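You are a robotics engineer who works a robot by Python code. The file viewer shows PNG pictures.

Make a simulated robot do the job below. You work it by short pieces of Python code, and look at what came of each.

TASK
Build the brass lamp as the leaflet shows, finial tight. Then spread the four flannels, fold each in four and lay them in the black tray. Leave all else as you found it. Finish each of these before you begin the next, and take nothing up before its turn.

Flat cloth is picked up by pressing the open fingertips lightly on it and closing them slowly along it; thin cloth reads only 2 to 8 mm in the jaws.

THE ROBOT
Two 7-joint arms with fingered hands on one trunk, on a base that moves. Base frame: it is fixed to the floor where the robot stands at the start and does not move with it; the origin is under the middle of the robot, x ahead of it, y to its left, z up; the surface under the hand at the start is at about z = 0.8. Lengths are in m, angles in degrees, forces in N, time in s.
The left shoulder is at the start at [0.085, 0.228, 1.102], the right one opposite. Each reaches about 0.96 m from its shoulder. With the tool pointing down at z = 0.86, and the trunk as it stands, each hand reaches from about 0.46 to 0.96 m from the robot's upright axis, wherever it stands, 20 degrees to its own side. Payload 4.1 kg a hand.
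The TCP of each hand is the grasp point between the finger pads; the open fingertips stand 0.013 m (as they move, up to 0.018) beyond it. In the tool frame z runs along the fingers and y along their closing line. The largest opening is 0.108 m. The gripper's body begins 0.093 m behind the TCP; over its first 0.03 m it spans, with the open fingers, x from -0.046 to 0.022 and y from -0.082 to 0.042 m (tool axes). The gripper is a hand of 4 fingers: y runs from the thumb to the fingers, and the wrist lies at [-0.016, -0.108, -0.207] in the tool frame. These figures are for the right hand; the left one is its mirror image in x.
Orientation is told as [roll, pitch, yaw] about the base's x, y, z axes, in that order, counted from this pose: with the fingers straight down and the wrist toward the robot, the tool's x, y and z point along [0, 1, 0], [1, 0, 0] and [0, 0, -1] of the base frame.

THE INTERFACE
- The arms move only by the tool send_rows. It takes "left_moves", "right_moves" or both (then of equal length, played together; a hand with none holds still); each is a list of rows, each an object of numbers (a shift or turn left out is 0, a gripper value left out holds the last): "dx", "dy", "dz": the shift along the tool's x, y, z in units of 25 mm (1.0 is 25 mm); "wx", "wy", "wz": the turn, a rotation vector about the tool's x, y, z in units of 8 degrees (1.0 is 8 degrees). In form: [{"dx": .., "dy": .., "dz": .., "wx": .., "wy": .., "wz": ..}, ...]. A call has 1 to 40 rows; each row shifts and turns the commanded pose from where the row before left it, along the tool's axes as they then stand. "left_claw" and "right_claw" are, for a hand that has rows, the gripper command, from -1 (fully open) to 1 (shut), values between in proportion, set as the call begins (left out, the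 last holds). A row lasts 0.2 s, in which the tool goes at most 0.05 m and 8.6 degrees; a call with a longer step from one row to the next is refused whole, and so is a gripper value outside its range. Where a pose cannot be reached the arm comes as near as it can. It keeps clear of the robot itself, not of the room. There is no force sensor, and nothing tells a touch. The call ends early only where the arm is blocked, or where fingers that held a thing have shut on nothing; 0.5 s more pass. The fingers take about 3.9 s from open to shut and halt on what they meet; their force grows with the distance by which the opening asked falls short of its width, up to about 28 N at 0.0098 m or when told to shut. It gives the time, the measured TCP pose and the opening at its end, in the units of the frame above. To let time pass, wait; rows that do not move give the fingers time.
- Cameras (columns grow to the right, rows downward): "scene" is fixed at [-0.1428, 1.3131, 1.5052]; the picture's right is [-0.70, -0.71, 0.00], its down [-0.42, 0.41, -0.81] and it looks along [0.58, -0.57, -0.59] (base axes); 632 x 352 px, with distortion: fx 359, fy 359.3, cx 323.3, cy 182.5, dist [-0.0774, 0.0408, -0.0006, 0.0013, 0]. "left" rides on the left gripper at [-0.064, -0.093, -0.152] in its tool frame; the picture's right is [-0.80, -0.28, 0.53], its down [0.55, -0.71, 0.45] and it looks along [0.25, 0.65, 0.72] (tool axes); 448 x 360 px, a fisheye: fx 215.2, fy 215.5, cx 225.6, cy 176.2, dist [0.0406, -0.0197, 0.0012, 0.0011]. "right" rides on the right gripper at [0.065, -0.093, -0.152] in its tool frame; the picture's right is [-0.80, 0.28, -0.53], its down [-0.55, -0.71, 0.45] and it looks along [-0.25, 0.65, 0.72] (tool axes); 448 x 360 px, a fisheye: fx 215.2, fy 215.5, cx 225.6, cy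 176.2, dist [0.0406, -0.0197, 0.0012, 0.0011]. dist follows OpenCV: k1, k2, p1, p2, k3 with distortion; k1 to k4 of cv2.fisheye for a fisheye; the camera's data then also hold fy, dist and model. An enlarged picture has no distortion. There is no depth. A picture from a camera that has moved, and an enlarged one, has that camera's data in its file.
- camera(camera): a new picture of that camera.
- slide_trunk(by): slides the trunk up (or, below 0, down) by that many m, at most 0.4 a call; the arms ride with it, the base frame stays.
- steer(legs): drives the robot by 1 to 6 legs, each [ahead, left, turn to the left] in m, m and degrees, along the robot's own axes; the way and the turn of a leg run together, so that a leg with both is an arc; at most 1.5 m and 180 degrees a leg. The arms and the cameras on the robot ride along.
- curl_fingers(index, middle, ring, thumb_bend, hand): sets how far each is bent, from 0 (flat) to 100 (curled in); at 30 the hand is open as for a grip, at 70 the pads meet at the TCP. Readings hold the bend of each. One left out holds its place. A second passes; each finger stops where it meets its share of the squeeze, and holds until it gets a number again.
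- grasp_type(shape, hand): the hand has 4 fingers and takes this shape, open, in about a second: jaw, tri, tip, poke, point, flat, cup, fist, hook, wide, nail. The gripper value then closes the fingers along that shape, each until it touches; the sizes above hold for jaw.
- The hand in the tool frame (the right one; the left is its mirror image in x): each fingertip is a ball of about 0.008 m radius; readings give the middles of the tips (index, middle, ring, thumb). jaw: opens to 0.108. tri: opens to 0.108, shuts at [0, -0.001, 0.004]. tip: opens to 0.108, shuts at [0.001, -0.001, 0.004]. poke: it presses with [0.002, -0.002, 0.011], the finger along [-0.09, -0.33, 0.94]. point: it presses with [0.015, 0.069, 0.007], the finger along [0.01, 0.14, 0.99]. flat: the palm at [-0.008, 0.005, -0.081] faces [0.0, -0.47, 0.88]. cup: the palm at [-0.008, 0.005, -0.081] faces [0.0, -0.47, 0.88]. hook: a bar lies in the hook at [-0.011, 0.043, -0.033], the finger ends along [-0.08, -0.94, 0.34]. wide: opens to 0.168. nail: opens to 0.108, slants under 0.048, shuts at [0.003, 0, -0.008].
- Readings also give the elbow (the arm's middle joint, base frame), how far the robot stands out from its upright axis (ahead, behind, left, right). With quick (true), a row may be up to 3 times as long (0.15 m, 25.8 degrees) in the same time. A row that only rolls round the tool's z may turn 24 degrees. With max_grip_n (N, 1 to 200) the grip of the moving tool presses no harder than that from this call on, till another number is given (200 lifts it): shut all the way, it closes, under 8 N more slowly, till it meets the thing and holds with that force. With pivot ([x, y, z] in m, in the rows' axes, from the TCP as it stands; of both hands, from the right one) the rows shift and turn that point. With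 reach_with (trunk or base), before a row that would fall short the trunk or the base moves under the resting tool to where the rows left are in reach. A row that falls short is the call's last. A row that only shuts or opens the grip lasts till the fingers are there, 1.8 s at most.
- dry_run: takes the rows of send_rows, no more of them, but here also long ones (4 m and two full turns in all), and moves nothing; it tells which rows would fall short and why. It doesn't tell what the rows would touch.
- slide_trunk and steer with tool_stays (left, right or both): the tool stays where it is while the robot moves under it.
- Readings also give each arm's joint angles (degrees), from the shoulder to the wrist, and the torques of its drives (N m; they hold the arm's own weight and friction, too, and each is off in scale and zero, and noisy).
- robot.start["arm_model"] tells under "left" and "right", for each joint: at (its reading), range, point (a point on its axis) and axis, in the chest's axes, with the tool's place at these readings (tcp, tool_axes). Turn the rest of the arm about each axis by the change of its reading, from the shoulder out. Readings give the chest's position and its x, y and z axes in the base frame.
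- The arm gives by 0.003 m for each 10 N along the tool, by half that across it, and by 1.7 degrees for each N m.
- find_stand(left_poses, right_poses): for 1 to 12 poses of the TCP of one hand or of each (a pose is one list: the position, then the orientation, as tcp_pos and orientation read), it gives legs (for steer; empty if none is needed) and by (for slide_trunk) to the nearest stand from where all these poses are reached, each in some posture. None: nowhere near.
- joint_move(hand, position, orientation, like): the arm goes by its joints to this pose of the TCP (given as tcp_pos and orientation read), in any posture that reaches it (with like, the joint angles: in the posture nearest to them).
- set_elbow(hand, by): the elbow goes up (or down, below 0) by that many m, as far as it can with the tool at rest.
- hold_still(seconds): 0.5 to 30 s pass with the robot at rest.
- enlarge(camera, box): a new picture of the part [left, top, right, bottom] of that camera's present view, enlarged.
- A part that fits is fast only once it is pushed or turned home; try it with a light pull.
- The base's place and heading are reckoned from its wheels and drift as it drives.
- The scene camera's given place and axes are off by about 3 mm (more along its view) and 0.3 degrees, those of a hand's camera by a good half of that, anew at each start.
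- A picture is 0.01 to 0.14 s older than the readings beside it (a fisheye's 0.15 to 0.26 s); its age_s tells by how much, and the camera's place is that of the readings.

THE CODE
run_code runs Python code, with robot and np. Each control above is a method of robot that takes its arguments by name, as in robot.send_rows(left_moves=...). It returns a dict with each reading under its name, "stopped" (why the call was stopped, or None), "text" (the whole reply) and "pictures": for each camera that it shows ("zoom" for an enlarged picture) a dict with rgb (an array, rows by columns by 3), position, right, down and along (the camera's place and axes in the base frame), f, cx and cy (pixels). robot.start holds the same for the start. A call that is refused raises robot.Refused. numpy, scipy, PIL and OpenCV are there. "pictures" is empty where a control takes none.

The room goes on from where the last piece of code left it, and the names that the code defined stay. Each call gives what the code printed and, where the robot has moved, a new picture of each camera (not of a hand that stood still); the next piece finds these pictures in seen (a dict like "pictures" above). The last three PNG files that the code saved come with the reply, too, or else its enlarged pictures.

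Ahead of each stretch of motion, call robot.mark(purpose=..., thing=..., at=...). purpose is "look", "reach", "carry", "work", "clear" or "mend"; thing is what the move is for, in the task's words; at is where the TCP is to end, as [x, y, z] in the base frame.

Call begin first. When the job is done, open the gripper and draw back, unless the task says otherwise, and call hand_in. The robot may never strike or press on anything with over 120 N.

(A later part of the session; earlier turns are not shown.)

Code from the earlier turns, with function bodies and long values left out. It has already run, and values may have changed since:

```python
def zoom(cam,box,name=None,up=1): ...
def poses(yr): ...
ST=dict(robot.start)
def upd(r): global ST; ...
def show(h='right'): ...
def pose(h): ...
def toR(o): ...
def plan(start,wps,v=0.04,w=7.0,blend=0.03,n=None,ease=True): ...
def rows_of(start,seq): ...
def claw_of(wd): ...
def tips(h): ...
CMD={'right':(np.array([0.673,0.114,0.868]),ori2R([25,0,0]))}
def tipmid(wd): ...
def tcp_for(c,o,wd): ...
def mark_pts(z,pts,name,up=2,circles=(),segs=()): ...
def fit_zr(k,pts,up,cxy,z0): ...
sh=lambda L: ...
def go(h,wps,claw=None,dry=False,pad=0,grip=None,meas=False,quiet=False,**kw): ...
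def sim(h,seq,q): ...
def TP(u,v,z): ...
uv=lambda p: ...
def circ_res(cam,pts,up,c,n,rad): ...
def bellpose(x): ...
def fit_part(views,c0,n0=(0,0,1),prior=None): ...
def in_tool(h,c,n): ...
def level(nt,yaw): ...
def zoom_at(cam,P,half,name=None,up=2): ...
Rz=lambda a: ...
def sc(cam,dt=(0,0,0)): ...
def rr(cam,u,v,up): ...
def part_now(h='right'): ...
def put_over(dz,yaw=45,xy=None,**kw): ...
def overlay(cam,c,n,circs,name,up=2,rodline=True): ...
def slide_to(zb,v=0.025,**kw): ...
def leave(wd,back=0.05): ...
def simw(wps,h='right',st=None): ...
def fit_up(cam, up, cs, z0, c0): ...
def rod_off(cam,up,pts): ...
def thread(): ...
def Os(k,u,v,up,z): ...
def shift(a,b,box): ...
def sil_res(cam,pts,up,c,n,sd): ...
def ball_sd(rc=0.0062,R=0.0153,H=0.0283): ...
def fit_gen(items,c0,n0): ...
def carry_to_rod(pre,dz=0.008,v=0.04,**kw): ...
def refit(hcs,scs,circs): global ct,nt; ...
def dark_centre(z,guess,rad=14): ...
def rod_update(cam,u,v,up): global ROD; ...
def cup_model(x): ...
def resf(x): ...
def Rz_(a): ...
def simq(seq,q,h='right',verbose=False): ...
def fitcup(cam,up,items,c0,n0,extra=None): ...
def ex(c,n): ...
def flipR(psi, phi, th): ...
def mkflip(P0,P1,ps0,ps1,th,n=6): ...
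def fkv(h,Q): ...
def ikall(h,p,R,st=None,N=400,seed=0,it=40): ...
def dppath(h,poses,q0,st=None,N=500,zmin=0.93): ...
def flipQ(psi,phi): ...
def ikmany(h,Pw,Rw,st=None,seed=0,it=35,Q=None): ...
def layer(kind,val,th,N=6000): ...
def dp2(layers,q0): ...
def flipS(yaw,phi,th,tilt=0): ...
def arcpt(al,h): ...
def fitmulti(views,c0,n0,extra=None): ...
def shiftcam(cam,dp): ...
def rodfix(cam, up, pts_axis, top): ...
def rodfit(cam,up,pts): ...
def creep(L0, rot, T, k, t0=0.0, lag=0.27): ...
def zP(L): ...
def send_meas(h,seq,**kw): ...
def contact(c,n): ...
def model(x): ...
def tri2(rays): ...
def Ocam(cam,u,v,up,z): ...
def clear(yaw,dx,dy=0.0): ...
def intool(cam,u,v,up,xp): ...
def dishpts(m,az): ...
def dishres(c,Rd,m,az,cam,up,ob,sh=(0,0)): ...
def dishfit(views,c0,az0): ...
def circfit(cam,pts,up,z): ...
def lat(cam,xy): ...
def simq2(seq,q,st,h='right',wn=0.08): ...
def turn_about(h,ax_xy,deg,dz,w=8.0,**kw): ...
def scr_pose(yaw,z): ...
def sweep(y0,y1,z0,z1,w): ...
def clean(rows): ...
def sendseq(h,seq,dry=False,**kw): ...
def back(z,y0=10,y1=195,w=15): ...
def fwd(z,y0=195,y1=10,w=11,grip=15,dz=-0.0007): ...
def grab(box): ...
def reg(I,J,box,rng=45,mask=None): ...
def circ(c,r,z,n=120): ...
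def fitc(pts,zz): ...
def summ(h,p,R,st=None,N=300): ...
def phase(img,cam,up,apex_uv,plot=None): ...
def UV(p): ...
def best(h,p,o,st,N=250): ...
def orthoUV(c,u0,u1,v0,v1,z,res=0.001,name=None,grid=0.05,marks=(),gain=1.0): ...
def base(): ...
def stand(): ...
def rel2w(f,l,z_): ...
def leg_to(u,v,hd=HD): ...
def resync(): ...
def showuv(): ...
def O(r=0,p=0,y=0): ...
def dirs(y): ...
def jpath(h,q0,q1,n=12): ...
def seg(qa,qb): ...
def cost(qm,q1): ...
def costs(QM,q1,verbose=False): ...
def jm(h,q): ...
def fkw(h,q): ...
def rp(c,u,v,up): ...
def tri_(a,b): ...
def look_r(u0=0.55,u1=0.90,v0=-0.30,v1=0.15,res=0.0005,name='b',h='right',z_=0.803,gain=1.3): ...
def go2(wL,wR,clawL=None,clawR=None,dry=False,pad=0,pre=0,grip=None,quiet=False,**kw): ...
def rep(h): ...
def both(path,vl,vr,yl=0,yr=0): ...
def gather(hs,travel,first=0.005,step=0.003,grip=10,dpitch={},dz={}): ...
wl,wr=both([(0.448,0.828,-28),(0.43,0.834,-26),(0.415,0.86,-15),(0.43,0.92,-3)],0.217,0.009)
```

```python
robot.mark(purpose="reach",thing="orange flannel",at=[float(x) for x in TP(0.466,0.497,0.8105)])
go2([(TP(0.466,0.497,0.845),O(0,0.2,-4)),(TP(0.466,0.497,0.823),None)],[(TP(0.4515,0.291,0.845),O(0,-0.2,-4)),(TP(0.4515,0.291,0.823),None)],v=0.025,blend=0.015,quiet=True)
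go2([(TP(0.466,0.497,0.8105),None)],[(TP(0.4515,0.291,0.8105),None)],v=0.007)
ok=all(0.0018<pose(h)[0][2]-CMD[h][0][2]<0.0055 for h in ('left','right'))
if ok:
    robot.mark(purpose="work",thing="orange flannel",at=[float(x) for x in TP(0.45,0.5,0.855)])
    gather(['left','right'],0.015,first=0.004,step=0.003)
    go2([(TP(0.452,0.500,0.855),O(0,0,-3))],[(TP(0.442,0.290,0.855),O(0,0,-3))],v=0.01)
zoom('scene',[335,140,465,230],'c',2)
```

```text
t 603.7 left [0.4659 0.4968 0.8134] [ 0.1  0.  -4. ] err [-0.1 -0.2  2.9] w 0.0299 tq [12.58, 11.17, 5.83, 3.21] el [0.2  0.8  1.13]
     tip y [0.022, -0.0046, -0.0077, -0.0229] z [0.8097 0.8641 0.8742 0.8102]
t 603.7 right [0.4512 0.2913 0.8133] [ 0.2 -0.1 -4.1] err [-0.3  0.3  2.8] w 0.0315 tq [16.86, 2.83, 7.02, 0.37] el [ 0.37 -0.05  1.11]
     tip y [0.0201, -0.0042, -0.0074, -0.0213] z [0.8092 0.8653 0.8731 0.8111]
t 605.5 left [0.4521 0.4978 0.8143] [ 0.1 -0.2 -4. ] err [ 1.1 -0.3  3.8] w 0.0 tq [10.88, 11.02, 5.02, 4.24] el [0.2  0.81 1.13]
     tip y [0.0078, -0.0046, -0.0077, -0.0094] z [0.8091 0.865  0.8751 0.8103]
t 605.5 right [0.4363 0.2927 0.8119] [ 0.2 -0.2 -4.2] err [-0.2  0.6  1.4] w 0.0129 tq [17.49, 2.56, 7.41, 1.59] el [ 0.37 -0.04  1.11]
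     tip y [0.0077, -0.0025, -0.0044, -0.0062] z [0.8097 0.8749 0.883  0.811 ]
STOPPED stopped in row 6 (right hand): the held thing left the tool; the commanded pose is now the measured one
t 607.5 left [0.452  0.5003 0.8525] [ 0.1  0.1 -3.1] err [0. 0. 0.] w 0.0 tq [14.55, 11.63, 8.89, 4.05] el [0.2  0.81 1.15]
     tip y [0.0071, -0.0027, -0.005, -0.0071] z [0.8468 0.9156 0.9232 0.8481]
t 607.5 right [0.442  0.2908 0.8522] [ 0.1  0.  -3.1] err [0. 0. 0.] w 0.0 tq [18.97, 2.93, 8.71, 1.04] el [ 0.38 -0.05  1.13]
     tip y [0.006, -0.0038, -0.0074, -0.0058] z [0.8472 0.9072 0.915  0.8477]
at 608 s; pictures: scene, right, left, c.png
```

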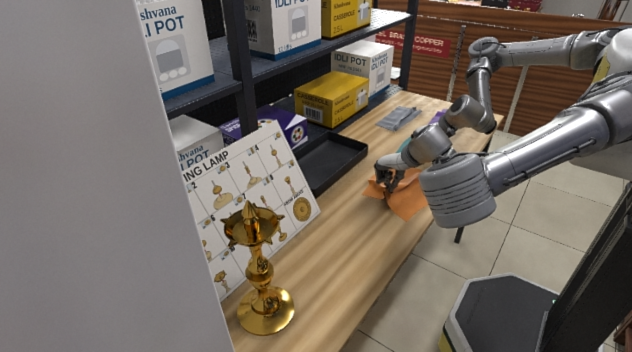

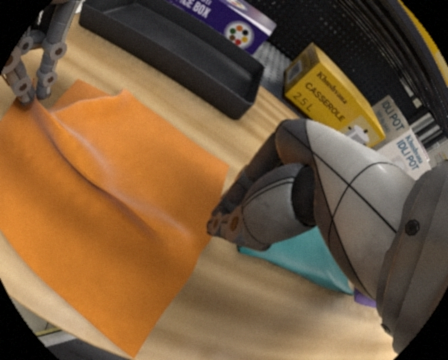

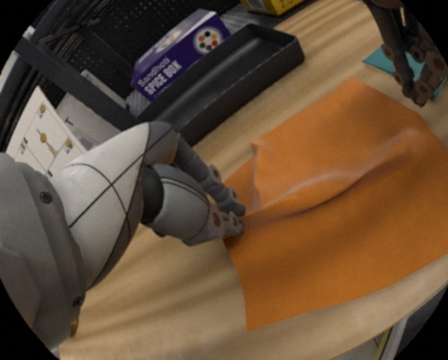

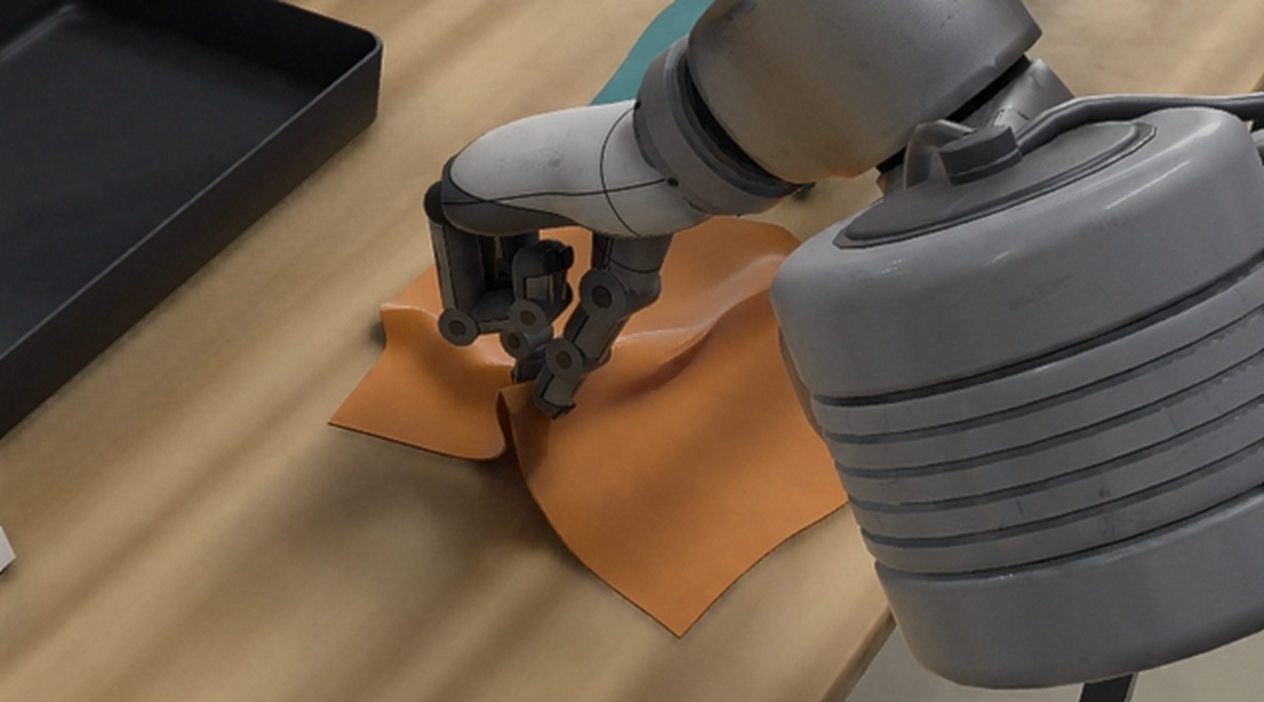

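```python
robot.mark(purpose="mend",thing="orange flannel",at=[float(x) for x in TP(0.445,0.291,0.845)])
go2([(TP(0.452,0.502,0.822),O(0,0,-3))],[(TP(0.445,0.291,0.85),O(0,0,-3))],clawR=claw_of(0.033),v=0.007,pad=1)
look_r(0.28,0.62,0.24,0.56,name='a',h='left',z_=0.802); look_r(0.28,0.62,0.24,0.56,name='b',h='right',z_=0.802)
zoom('right',[118,130,278,290],'c',2)
```

```text
t 609.5 left [0.4522 0.5015 0.8219] [ 0.1  0.1 -3.1] err [ 0.2 -0.5 -0.1] w 0.0 tq [13.52, 11.5, 7.88, 4.26] el [0.19 0.81 1.13]
     tip y [0.0068, -0.0027, -0.005, -0.0081] z [0.816  0.885  0.8926 0.8175]
t 609.5 right [0.4448 0.2909 0.8503] [ 0.1  0.  -3.1] err [-0.2 -0.1  0.3] w 0.0328 tq [19.33, 3.57, 8.87, 1.14] el [ 0.38 -0.05  1.13]
     tip y [0.0255, -0.0041, -0.0078, -0.025] z [0.8453 0.9009 0.9113 0.8469]
at 610 s; pictures: scene, right, left, a.png, b.png, c.png
```

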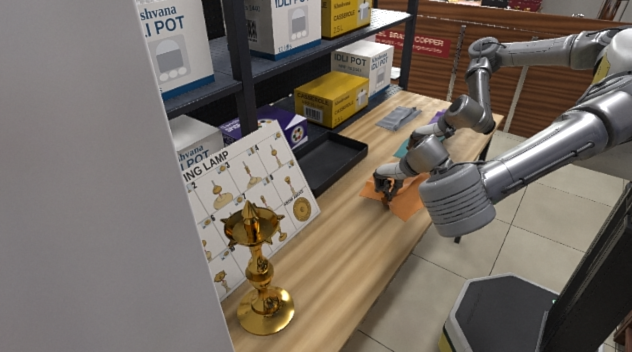

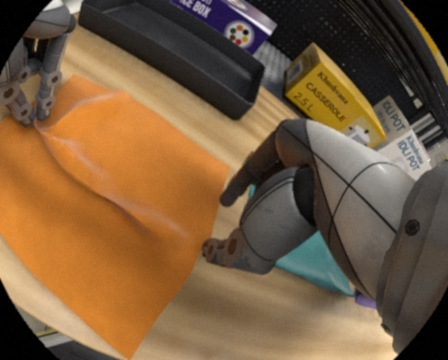

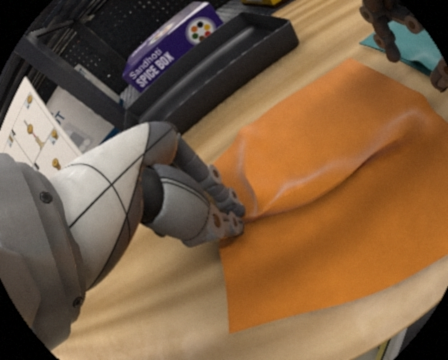

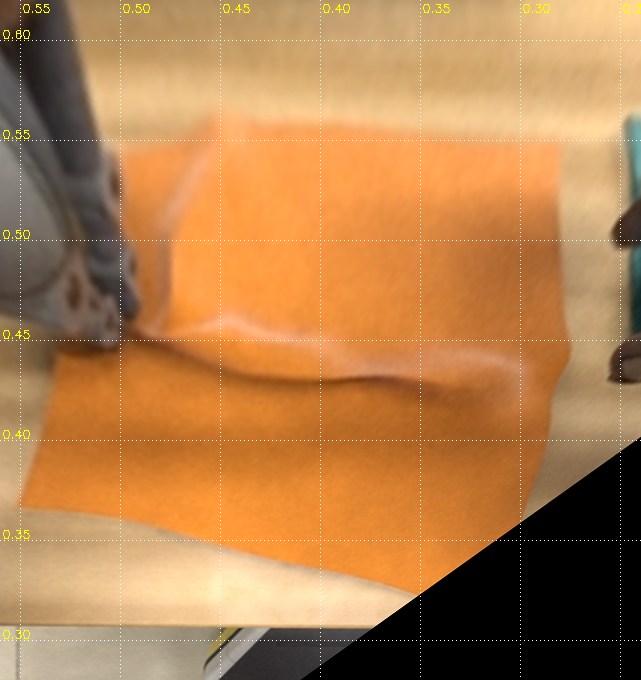

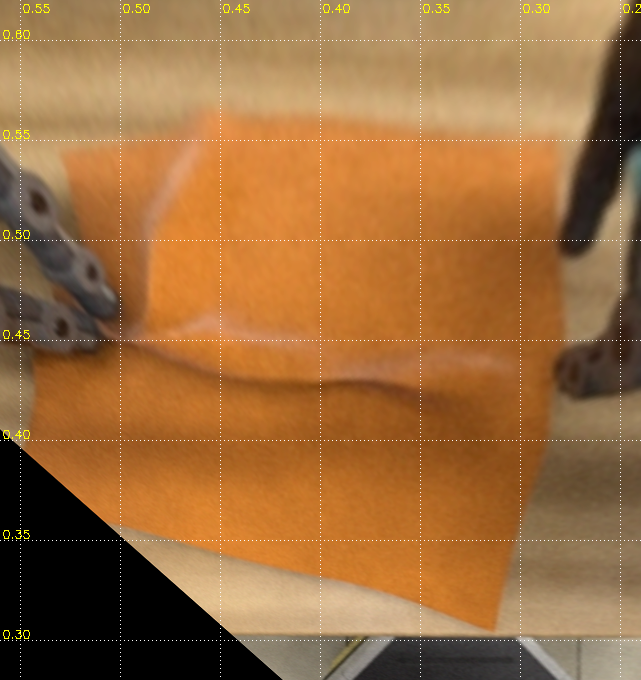

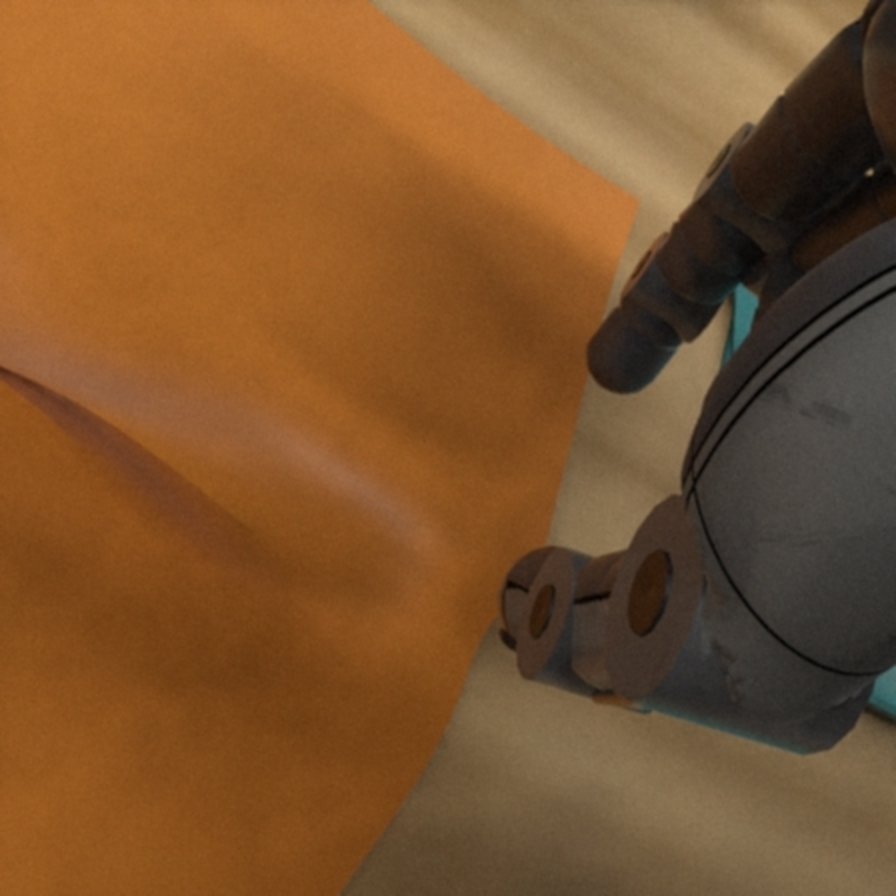

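```python
robot.mark(purpose="mend",thing="orange flannel",at=[float(x) for x in TP(0.429,0.304,0.8103)])
go2(None,[(TP(0.429,0.304,0.828),O(0,-1.5,-6)),(TP(0.429,0.304,0.8103),None)],v=0.01,blend=0.005)
print(ST['right_fingertips'])
```

```text
t 611.2 right [0.4287 0.3042 0.8141] [ 0.  -1.2 -5.8] err [-0.3  0.2  3.8] w 0.0334 tq [16.11, 2.12, 6.74, 0.72] el [ 0.37 -0.03  1.1 ]
     tip y [0.0255, -0.0041, -0.0078, -0.025] z [0.8096 0.8646 0.8749 0.8102]
[[0.0005, 0.0255, 0.005], [-0.0091, -0.0041, -0.0506], [-0.0268, -0.0078, -0.061], [-0.0012, -0.025, 0.0034]]
at 611 s; pictures: scene, right
```

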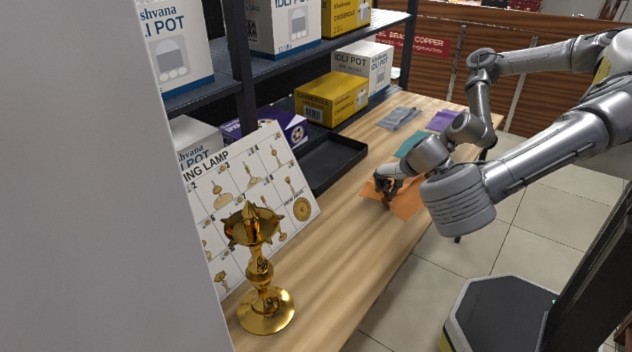

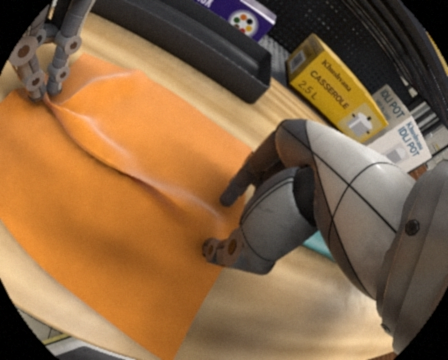

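```python
robot.mark(purpose="work",thing="orange flannel",at=[float(x) for x in TP(0.445,0.297,0.86)])
gather(['right'],0.010,first=0.003,step=0.002)
go2([(TP(0.453,0.503,0.86),O(0,0,-3))],[(TP(0.436,0.298,0.86),O(0,0,-3))],v=0.01)
zoom('left',[205,70,435,290],'a',2)
```

```text
t 612.7 right [0.4191 0.3049 0.8146] [ 0.1 -1.2 -5.8] err [ 0.1 -0.1  4.3] w 0.0006 tq [14.72, 2.3, 5.62, 0.12] el [ 0.37 -0.03  1.1 ]
     tip y [0.0068, -0.0043, -0.0078, -0.0151] z [0.81   0.8659 0.8754 0.8101]
t 615.0 left [0.4529 0.5031 0.8602] [ 0.1  0.1 -3.1] err [-0.1  0.1  0.2] w 0.0 tq [13.89, 11.16, 8.3, 3.66] el [0.19 0.82 1.16]
     tip y [0.0068, -0.0027, -0.005, -0.0073] z [0.8537 0.9233 0.9309 0.8562]
t 615.0 right [0.4364 0.2982 0.8604] [ 0.2 -0.1 -2.9] err [0.4 0.2 0.4] w 0.0 tq [18.73, 2.93, 8.97, 0.99] el [ 0.38 -0.04  1.14]
     tip y [0.0035, -0.0026, -0.0042, -0.0105] z [0.8565 0.9237 0.9313 0.8572]
at 615 s; pictures: scene, right, left, a.png
```

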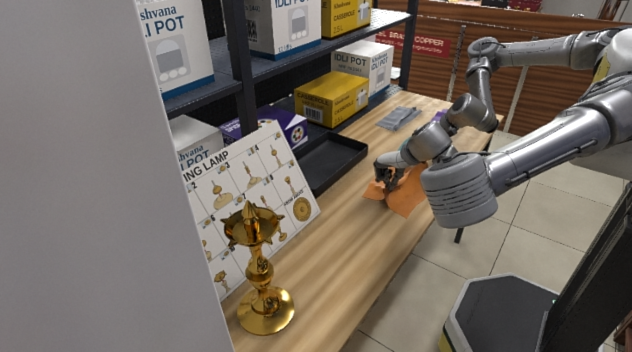

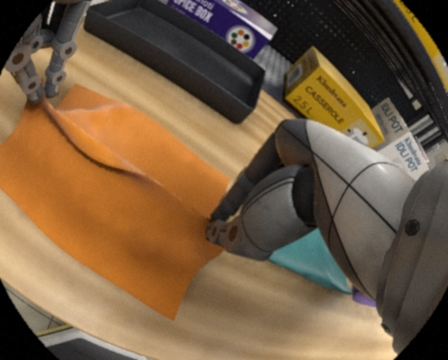

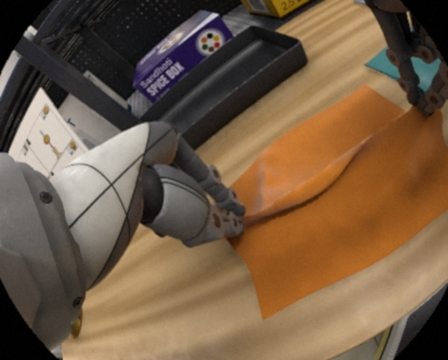

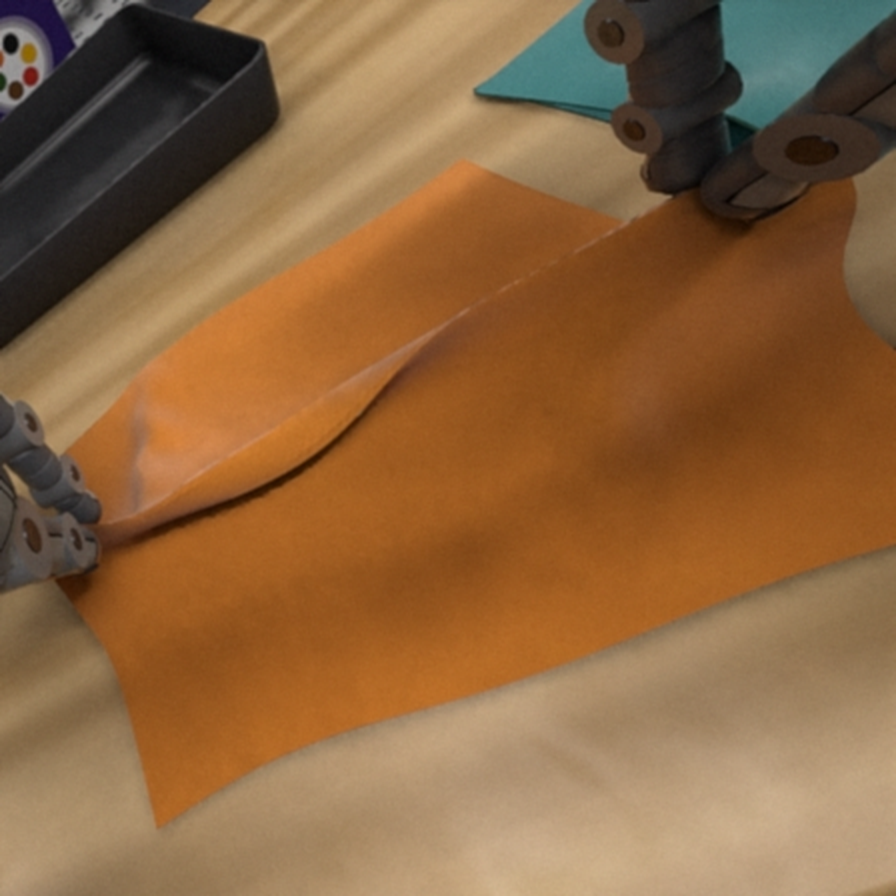

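```python
wl,wr=both([(0.46,0.925,0),(0.52,0.955,0),(0.56,0.948,-2)],0.505,0.296)
robot.mark(purpose="work",thing="orange flannel",at=[float(x) for x in TP(0.45,0.505,0.825)])
go2(wl,wr,v=0.018,blend=0.02,quiet=True)
zoom('scene',[315,100,455,220],'c',2); zoom('left',[205,70,435,290],'a',2)
```

```text
at 620 s; pictures: scene, right, left, c.png, a.png
```

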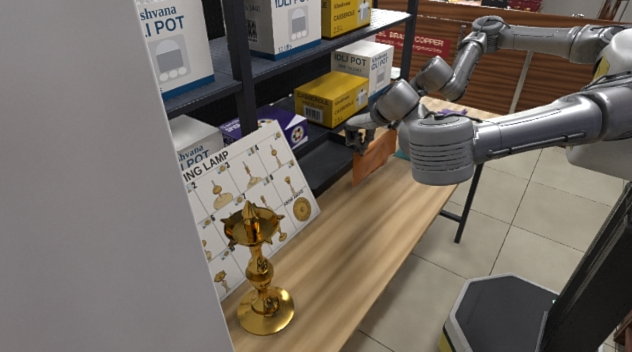

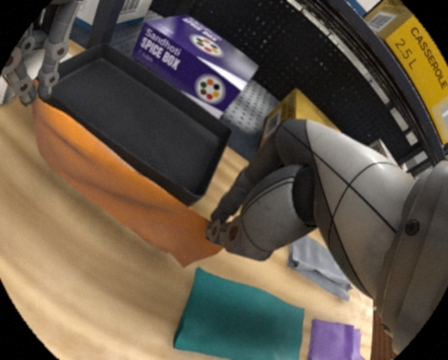

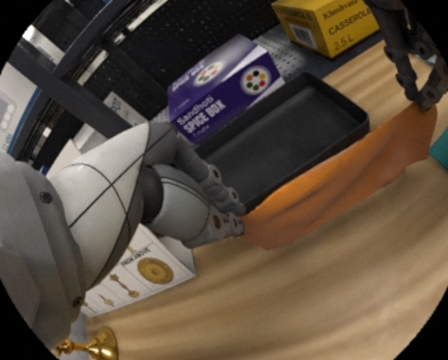

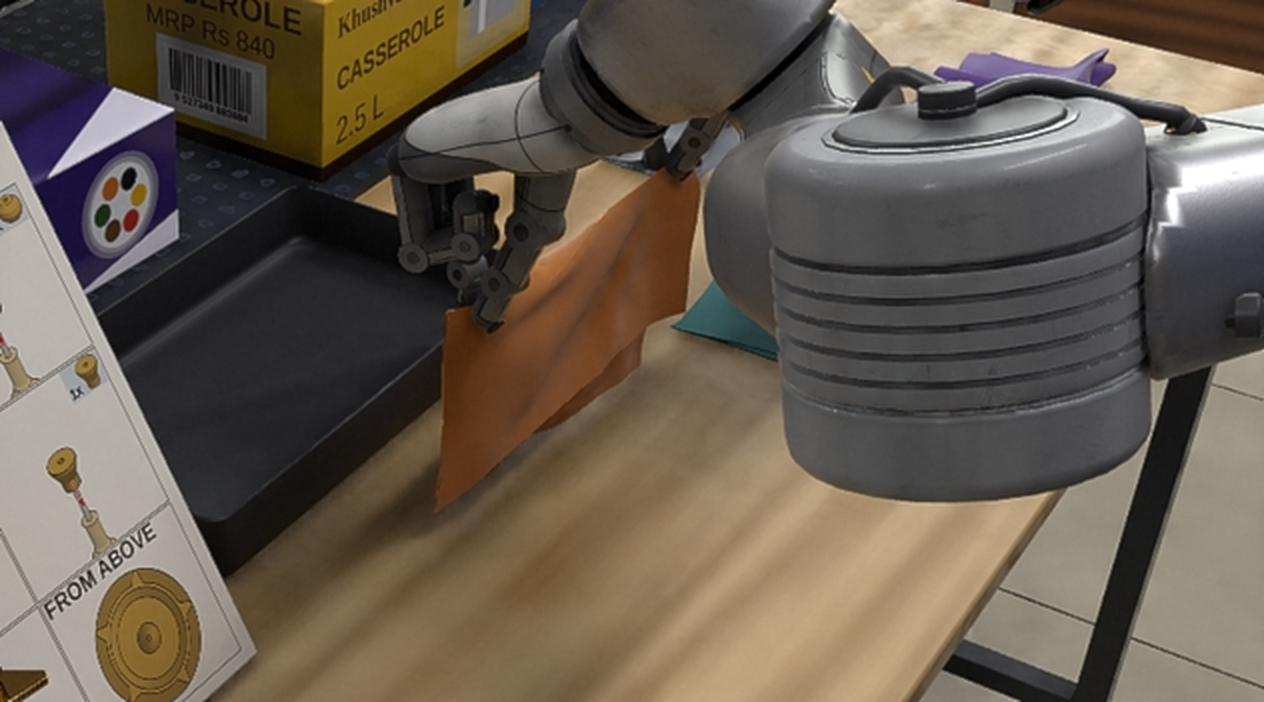

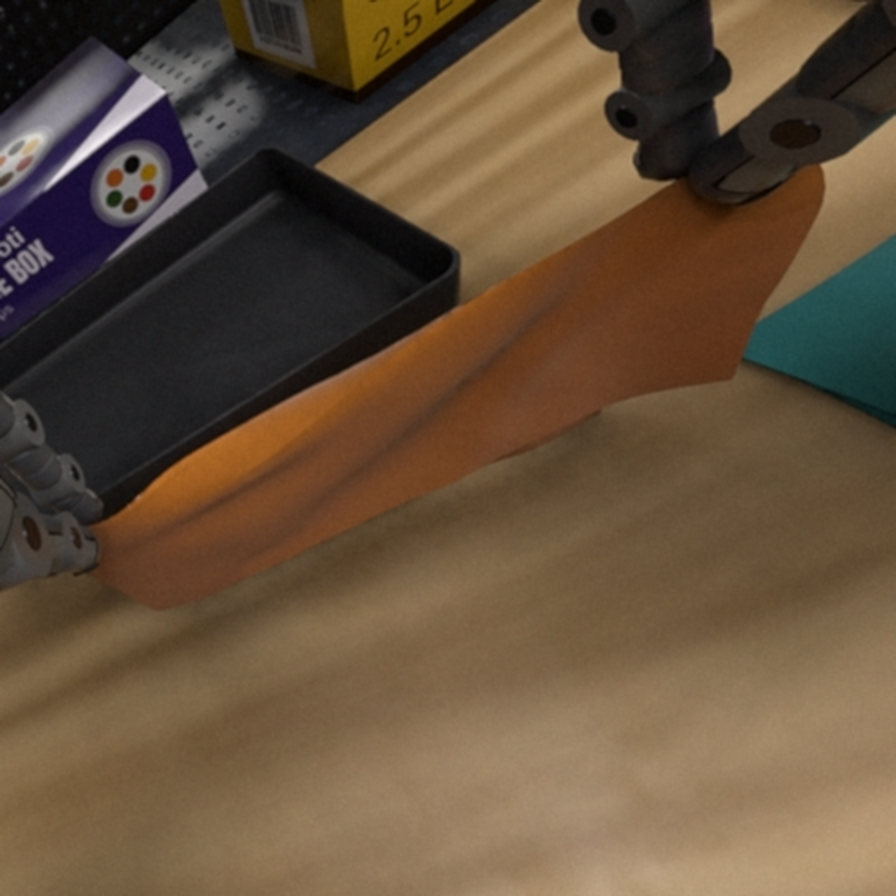

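```python
zs_=zoom('scene',[365,115,410,175],'c',2); zr_=zoom('right',[110,170,240,290],'b',2); zl_=zoom('left',[330,100,435,205],'a',2)
```

```text
at 620 s; pictures: c.png, b.png, a.png
```

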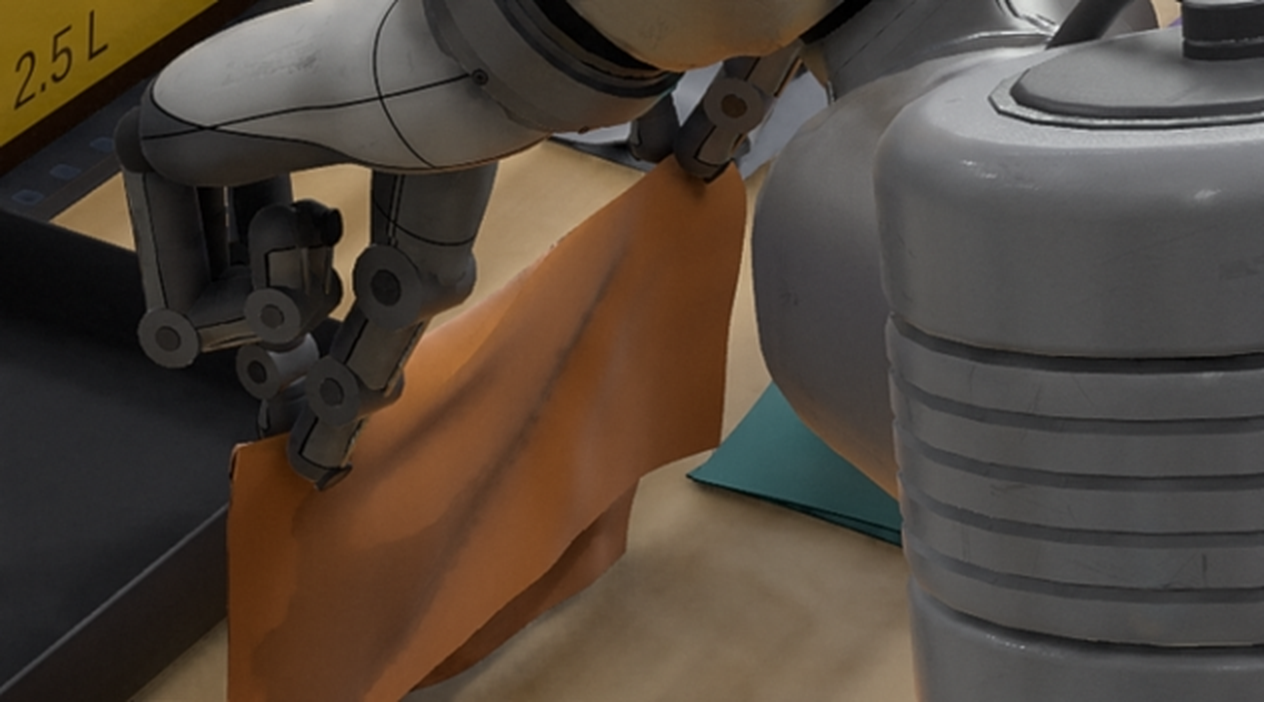

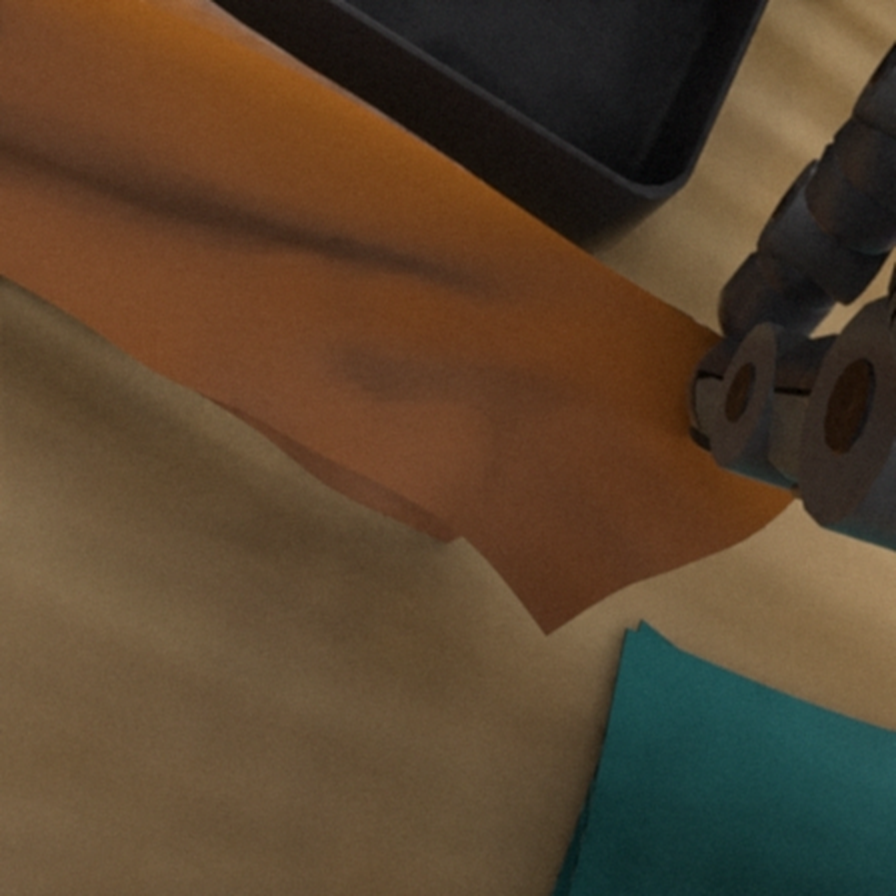

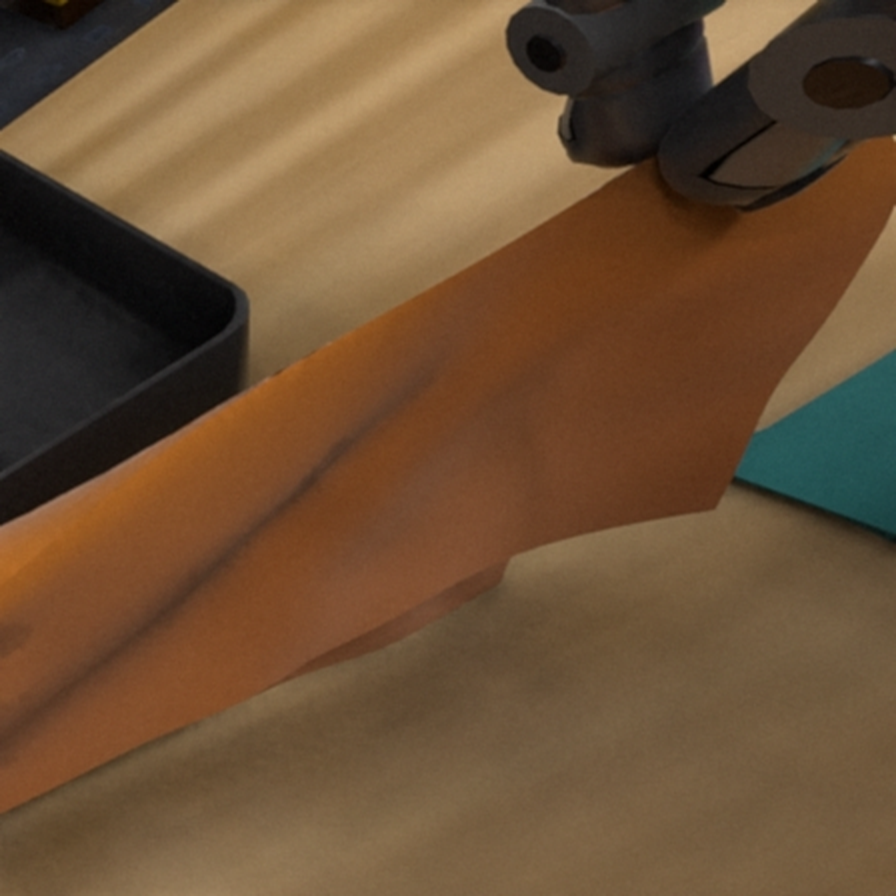

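```python
wl,wr=both([(0.56,0.935,-3),(0.553,0.912,-7),(0.475,0.834,-24),(0.448,0.825,-28)],0.502,0.299)
robot.mark(purpose="work",thing="orange flannel",at=[float(x) for x in wl[-1][0]])
go2(wl,wr,v=0.014,blend=0.012,quiet=True)
wl,wr=both([(0.446,0.828,-28),(0.428,0.834,-26),(0.415,0.86,-15),(0.43,0.92,-3)],0.502,0.299)
robot.mark(purpose="clear",thing="orange flannel",at=[float(x) for x in wl[-1][0]])
go2(wl[:1],wr[:1],clawL=claw_of(0.033),clawR=claw_of(0.033),v=0.002,pad=1,quiet=True)
go2(wl[1:],wr[1:],v=0.018,blend=0.012)
zoom('scene',[335,140,445,220],'c',2); look_r(0.35,0.62,0.24,0.56,name='a',h='left',z_=0.804); look_r(0.35,0.62,0.24,0.56,name='b',h='right',z_=0.804)
```

```text
t 626.6 left [0.43   0.5021 0.9203] [ 0.1 -3.  -0.1] err [0.  0.1 0.3] w 0.0338 tq [12.65, 11.66, 8.36, 3.92] el [0.18 0.83 1.18]
     tip y [0.0244, -0.0043, -0.0081, -0.0252] z [0.9175 0.9715 0.9796 0.9164]
t 626.6 right [0.43   0.2993 0.9201] [-0.1 -3.   0.2] err [-0.   0.3  0.1] w 0.033 tq [18.82, 3.61, 8.98, 0.89] el [ 0.38 -0.05  1.14]
     tip y [0.026, -0.0033, -0.008, -0.0251] z [0.9157 0.9709 0.9797 0.9166]
at 627 s; pictures: scene, right, left, c.png, a.png, b.png
```

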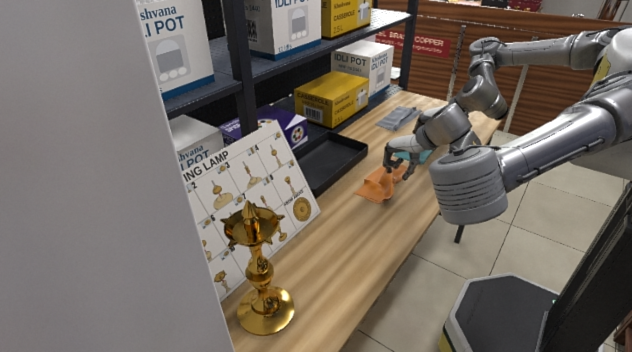

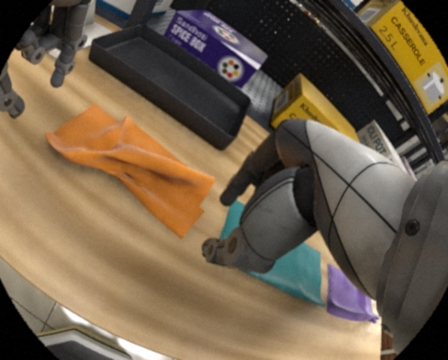

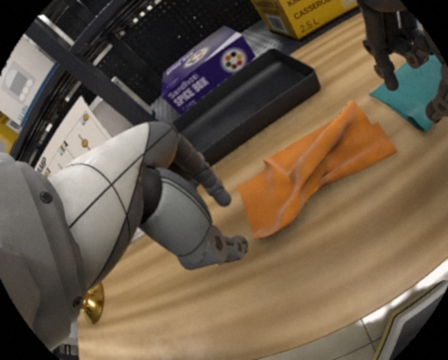

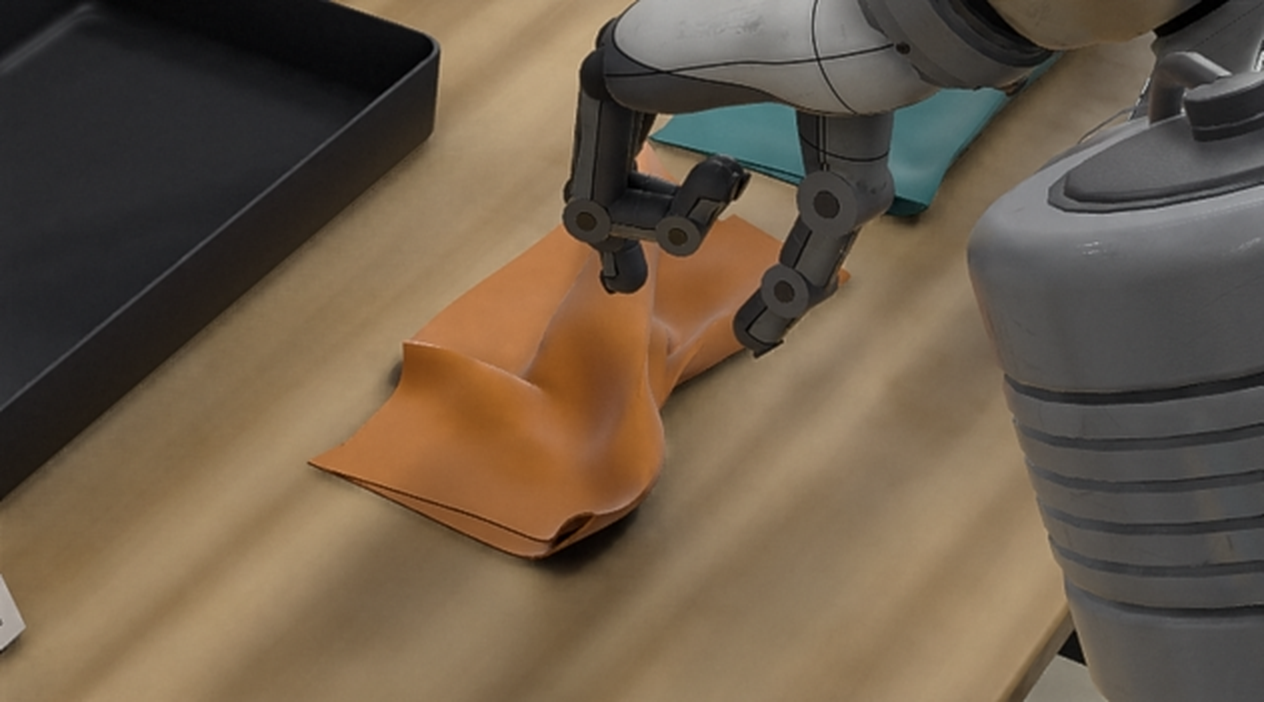

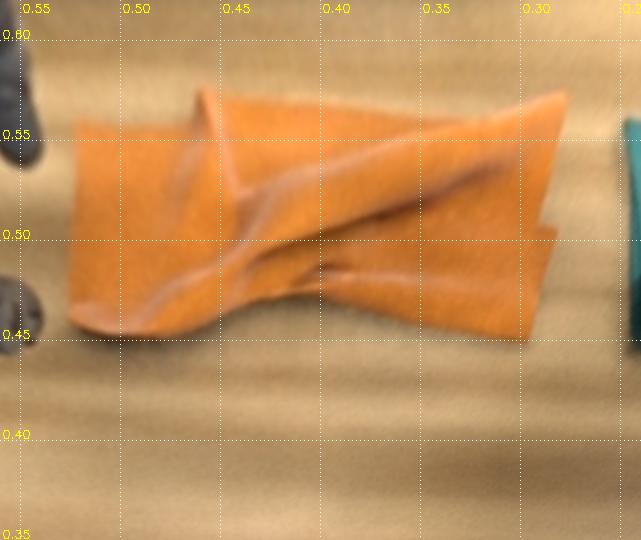

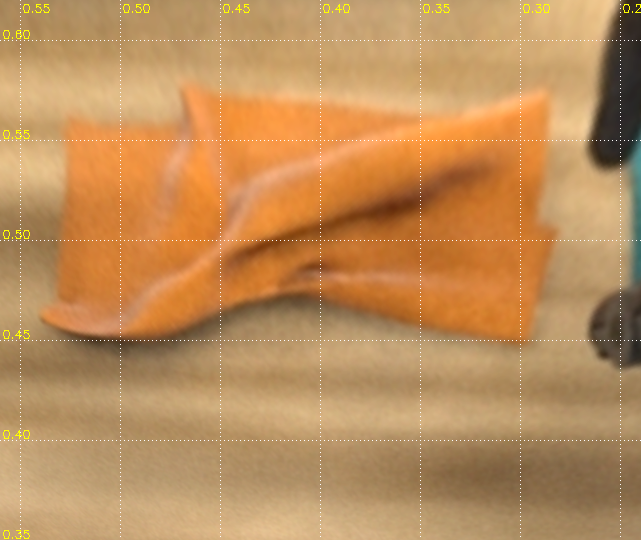

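```python
zoom('right',[130,145,235,250],'b',2.5); zoom('left',[230,90,405,255],'a',2.5); zoom('scene',[350,155,410,210],'c',2)
```

```text
at 627 s; pictures: b.png, a.png, c.png
```

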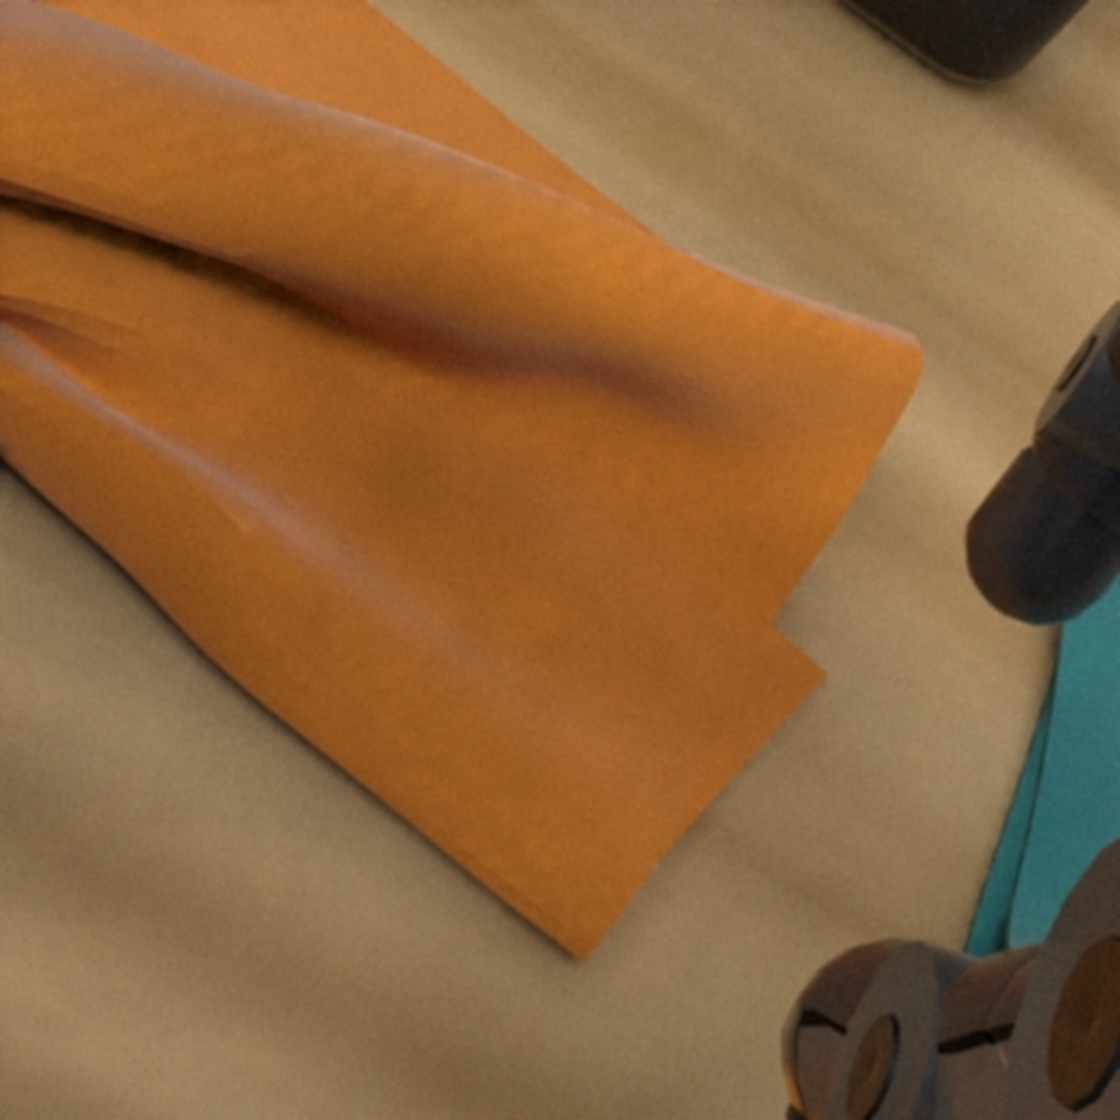

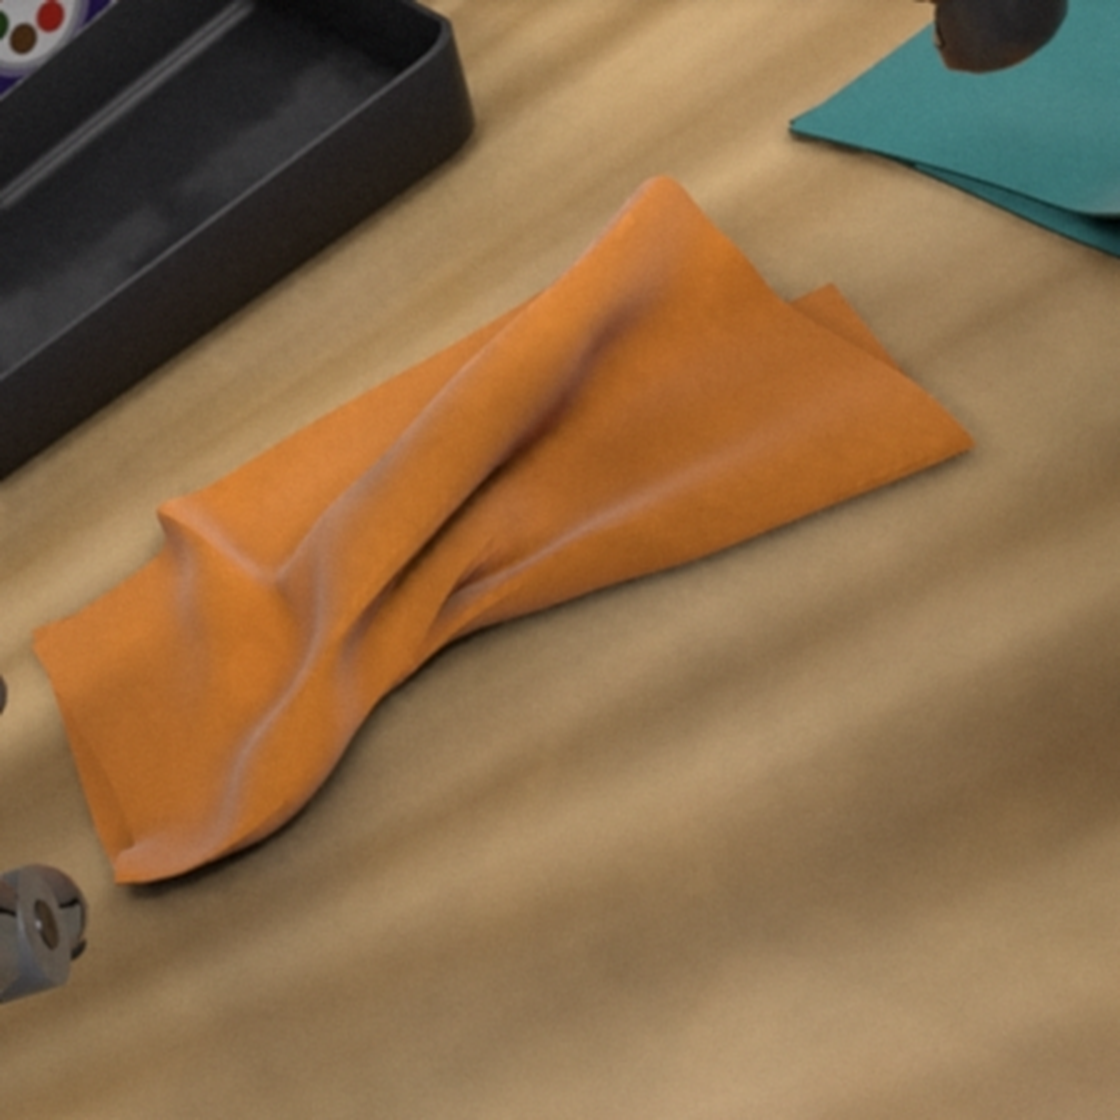

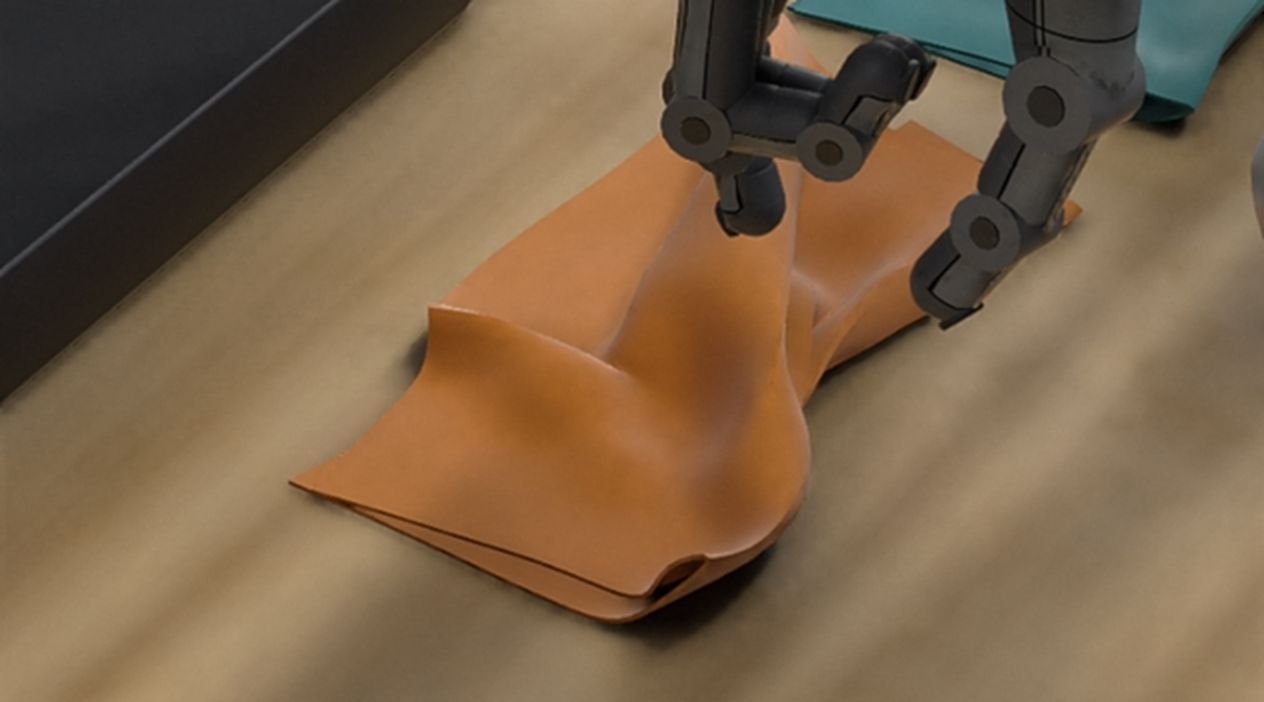

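```python
zr_=zoom('right',[130,145,235,250]); zl_=zoom('left',[230,90,405,255]); zr2=zoom('right',[35,90,150,190],'a',2.5)
print('ridge end',tri_(rp(zl_,662,178,2.5),rp(zr_,917,345,2.5)))
print('bottom corner',tri_(rp(zl_,833,283,2.5),rp(zr_,826,674,2.5)))
print('near right',tri_(rp(zl_,974,445,2.5),rp(zr_,582,960,2.5)))
zs_=sc(zoom('scene',[372,158,402,182],'c',2))
```

```text
ridge end (array([0.5432, 0.2964, 0.8353]), np.float64(1.2))
bottom corner (array([0.5073, 0.2789, 0.8014]), np.float64(0.3))
near right (array([0.4487, 0.2956, 0.8022]), np.float64(0.4))
at 627 s; pictures: a.png, c.png
```

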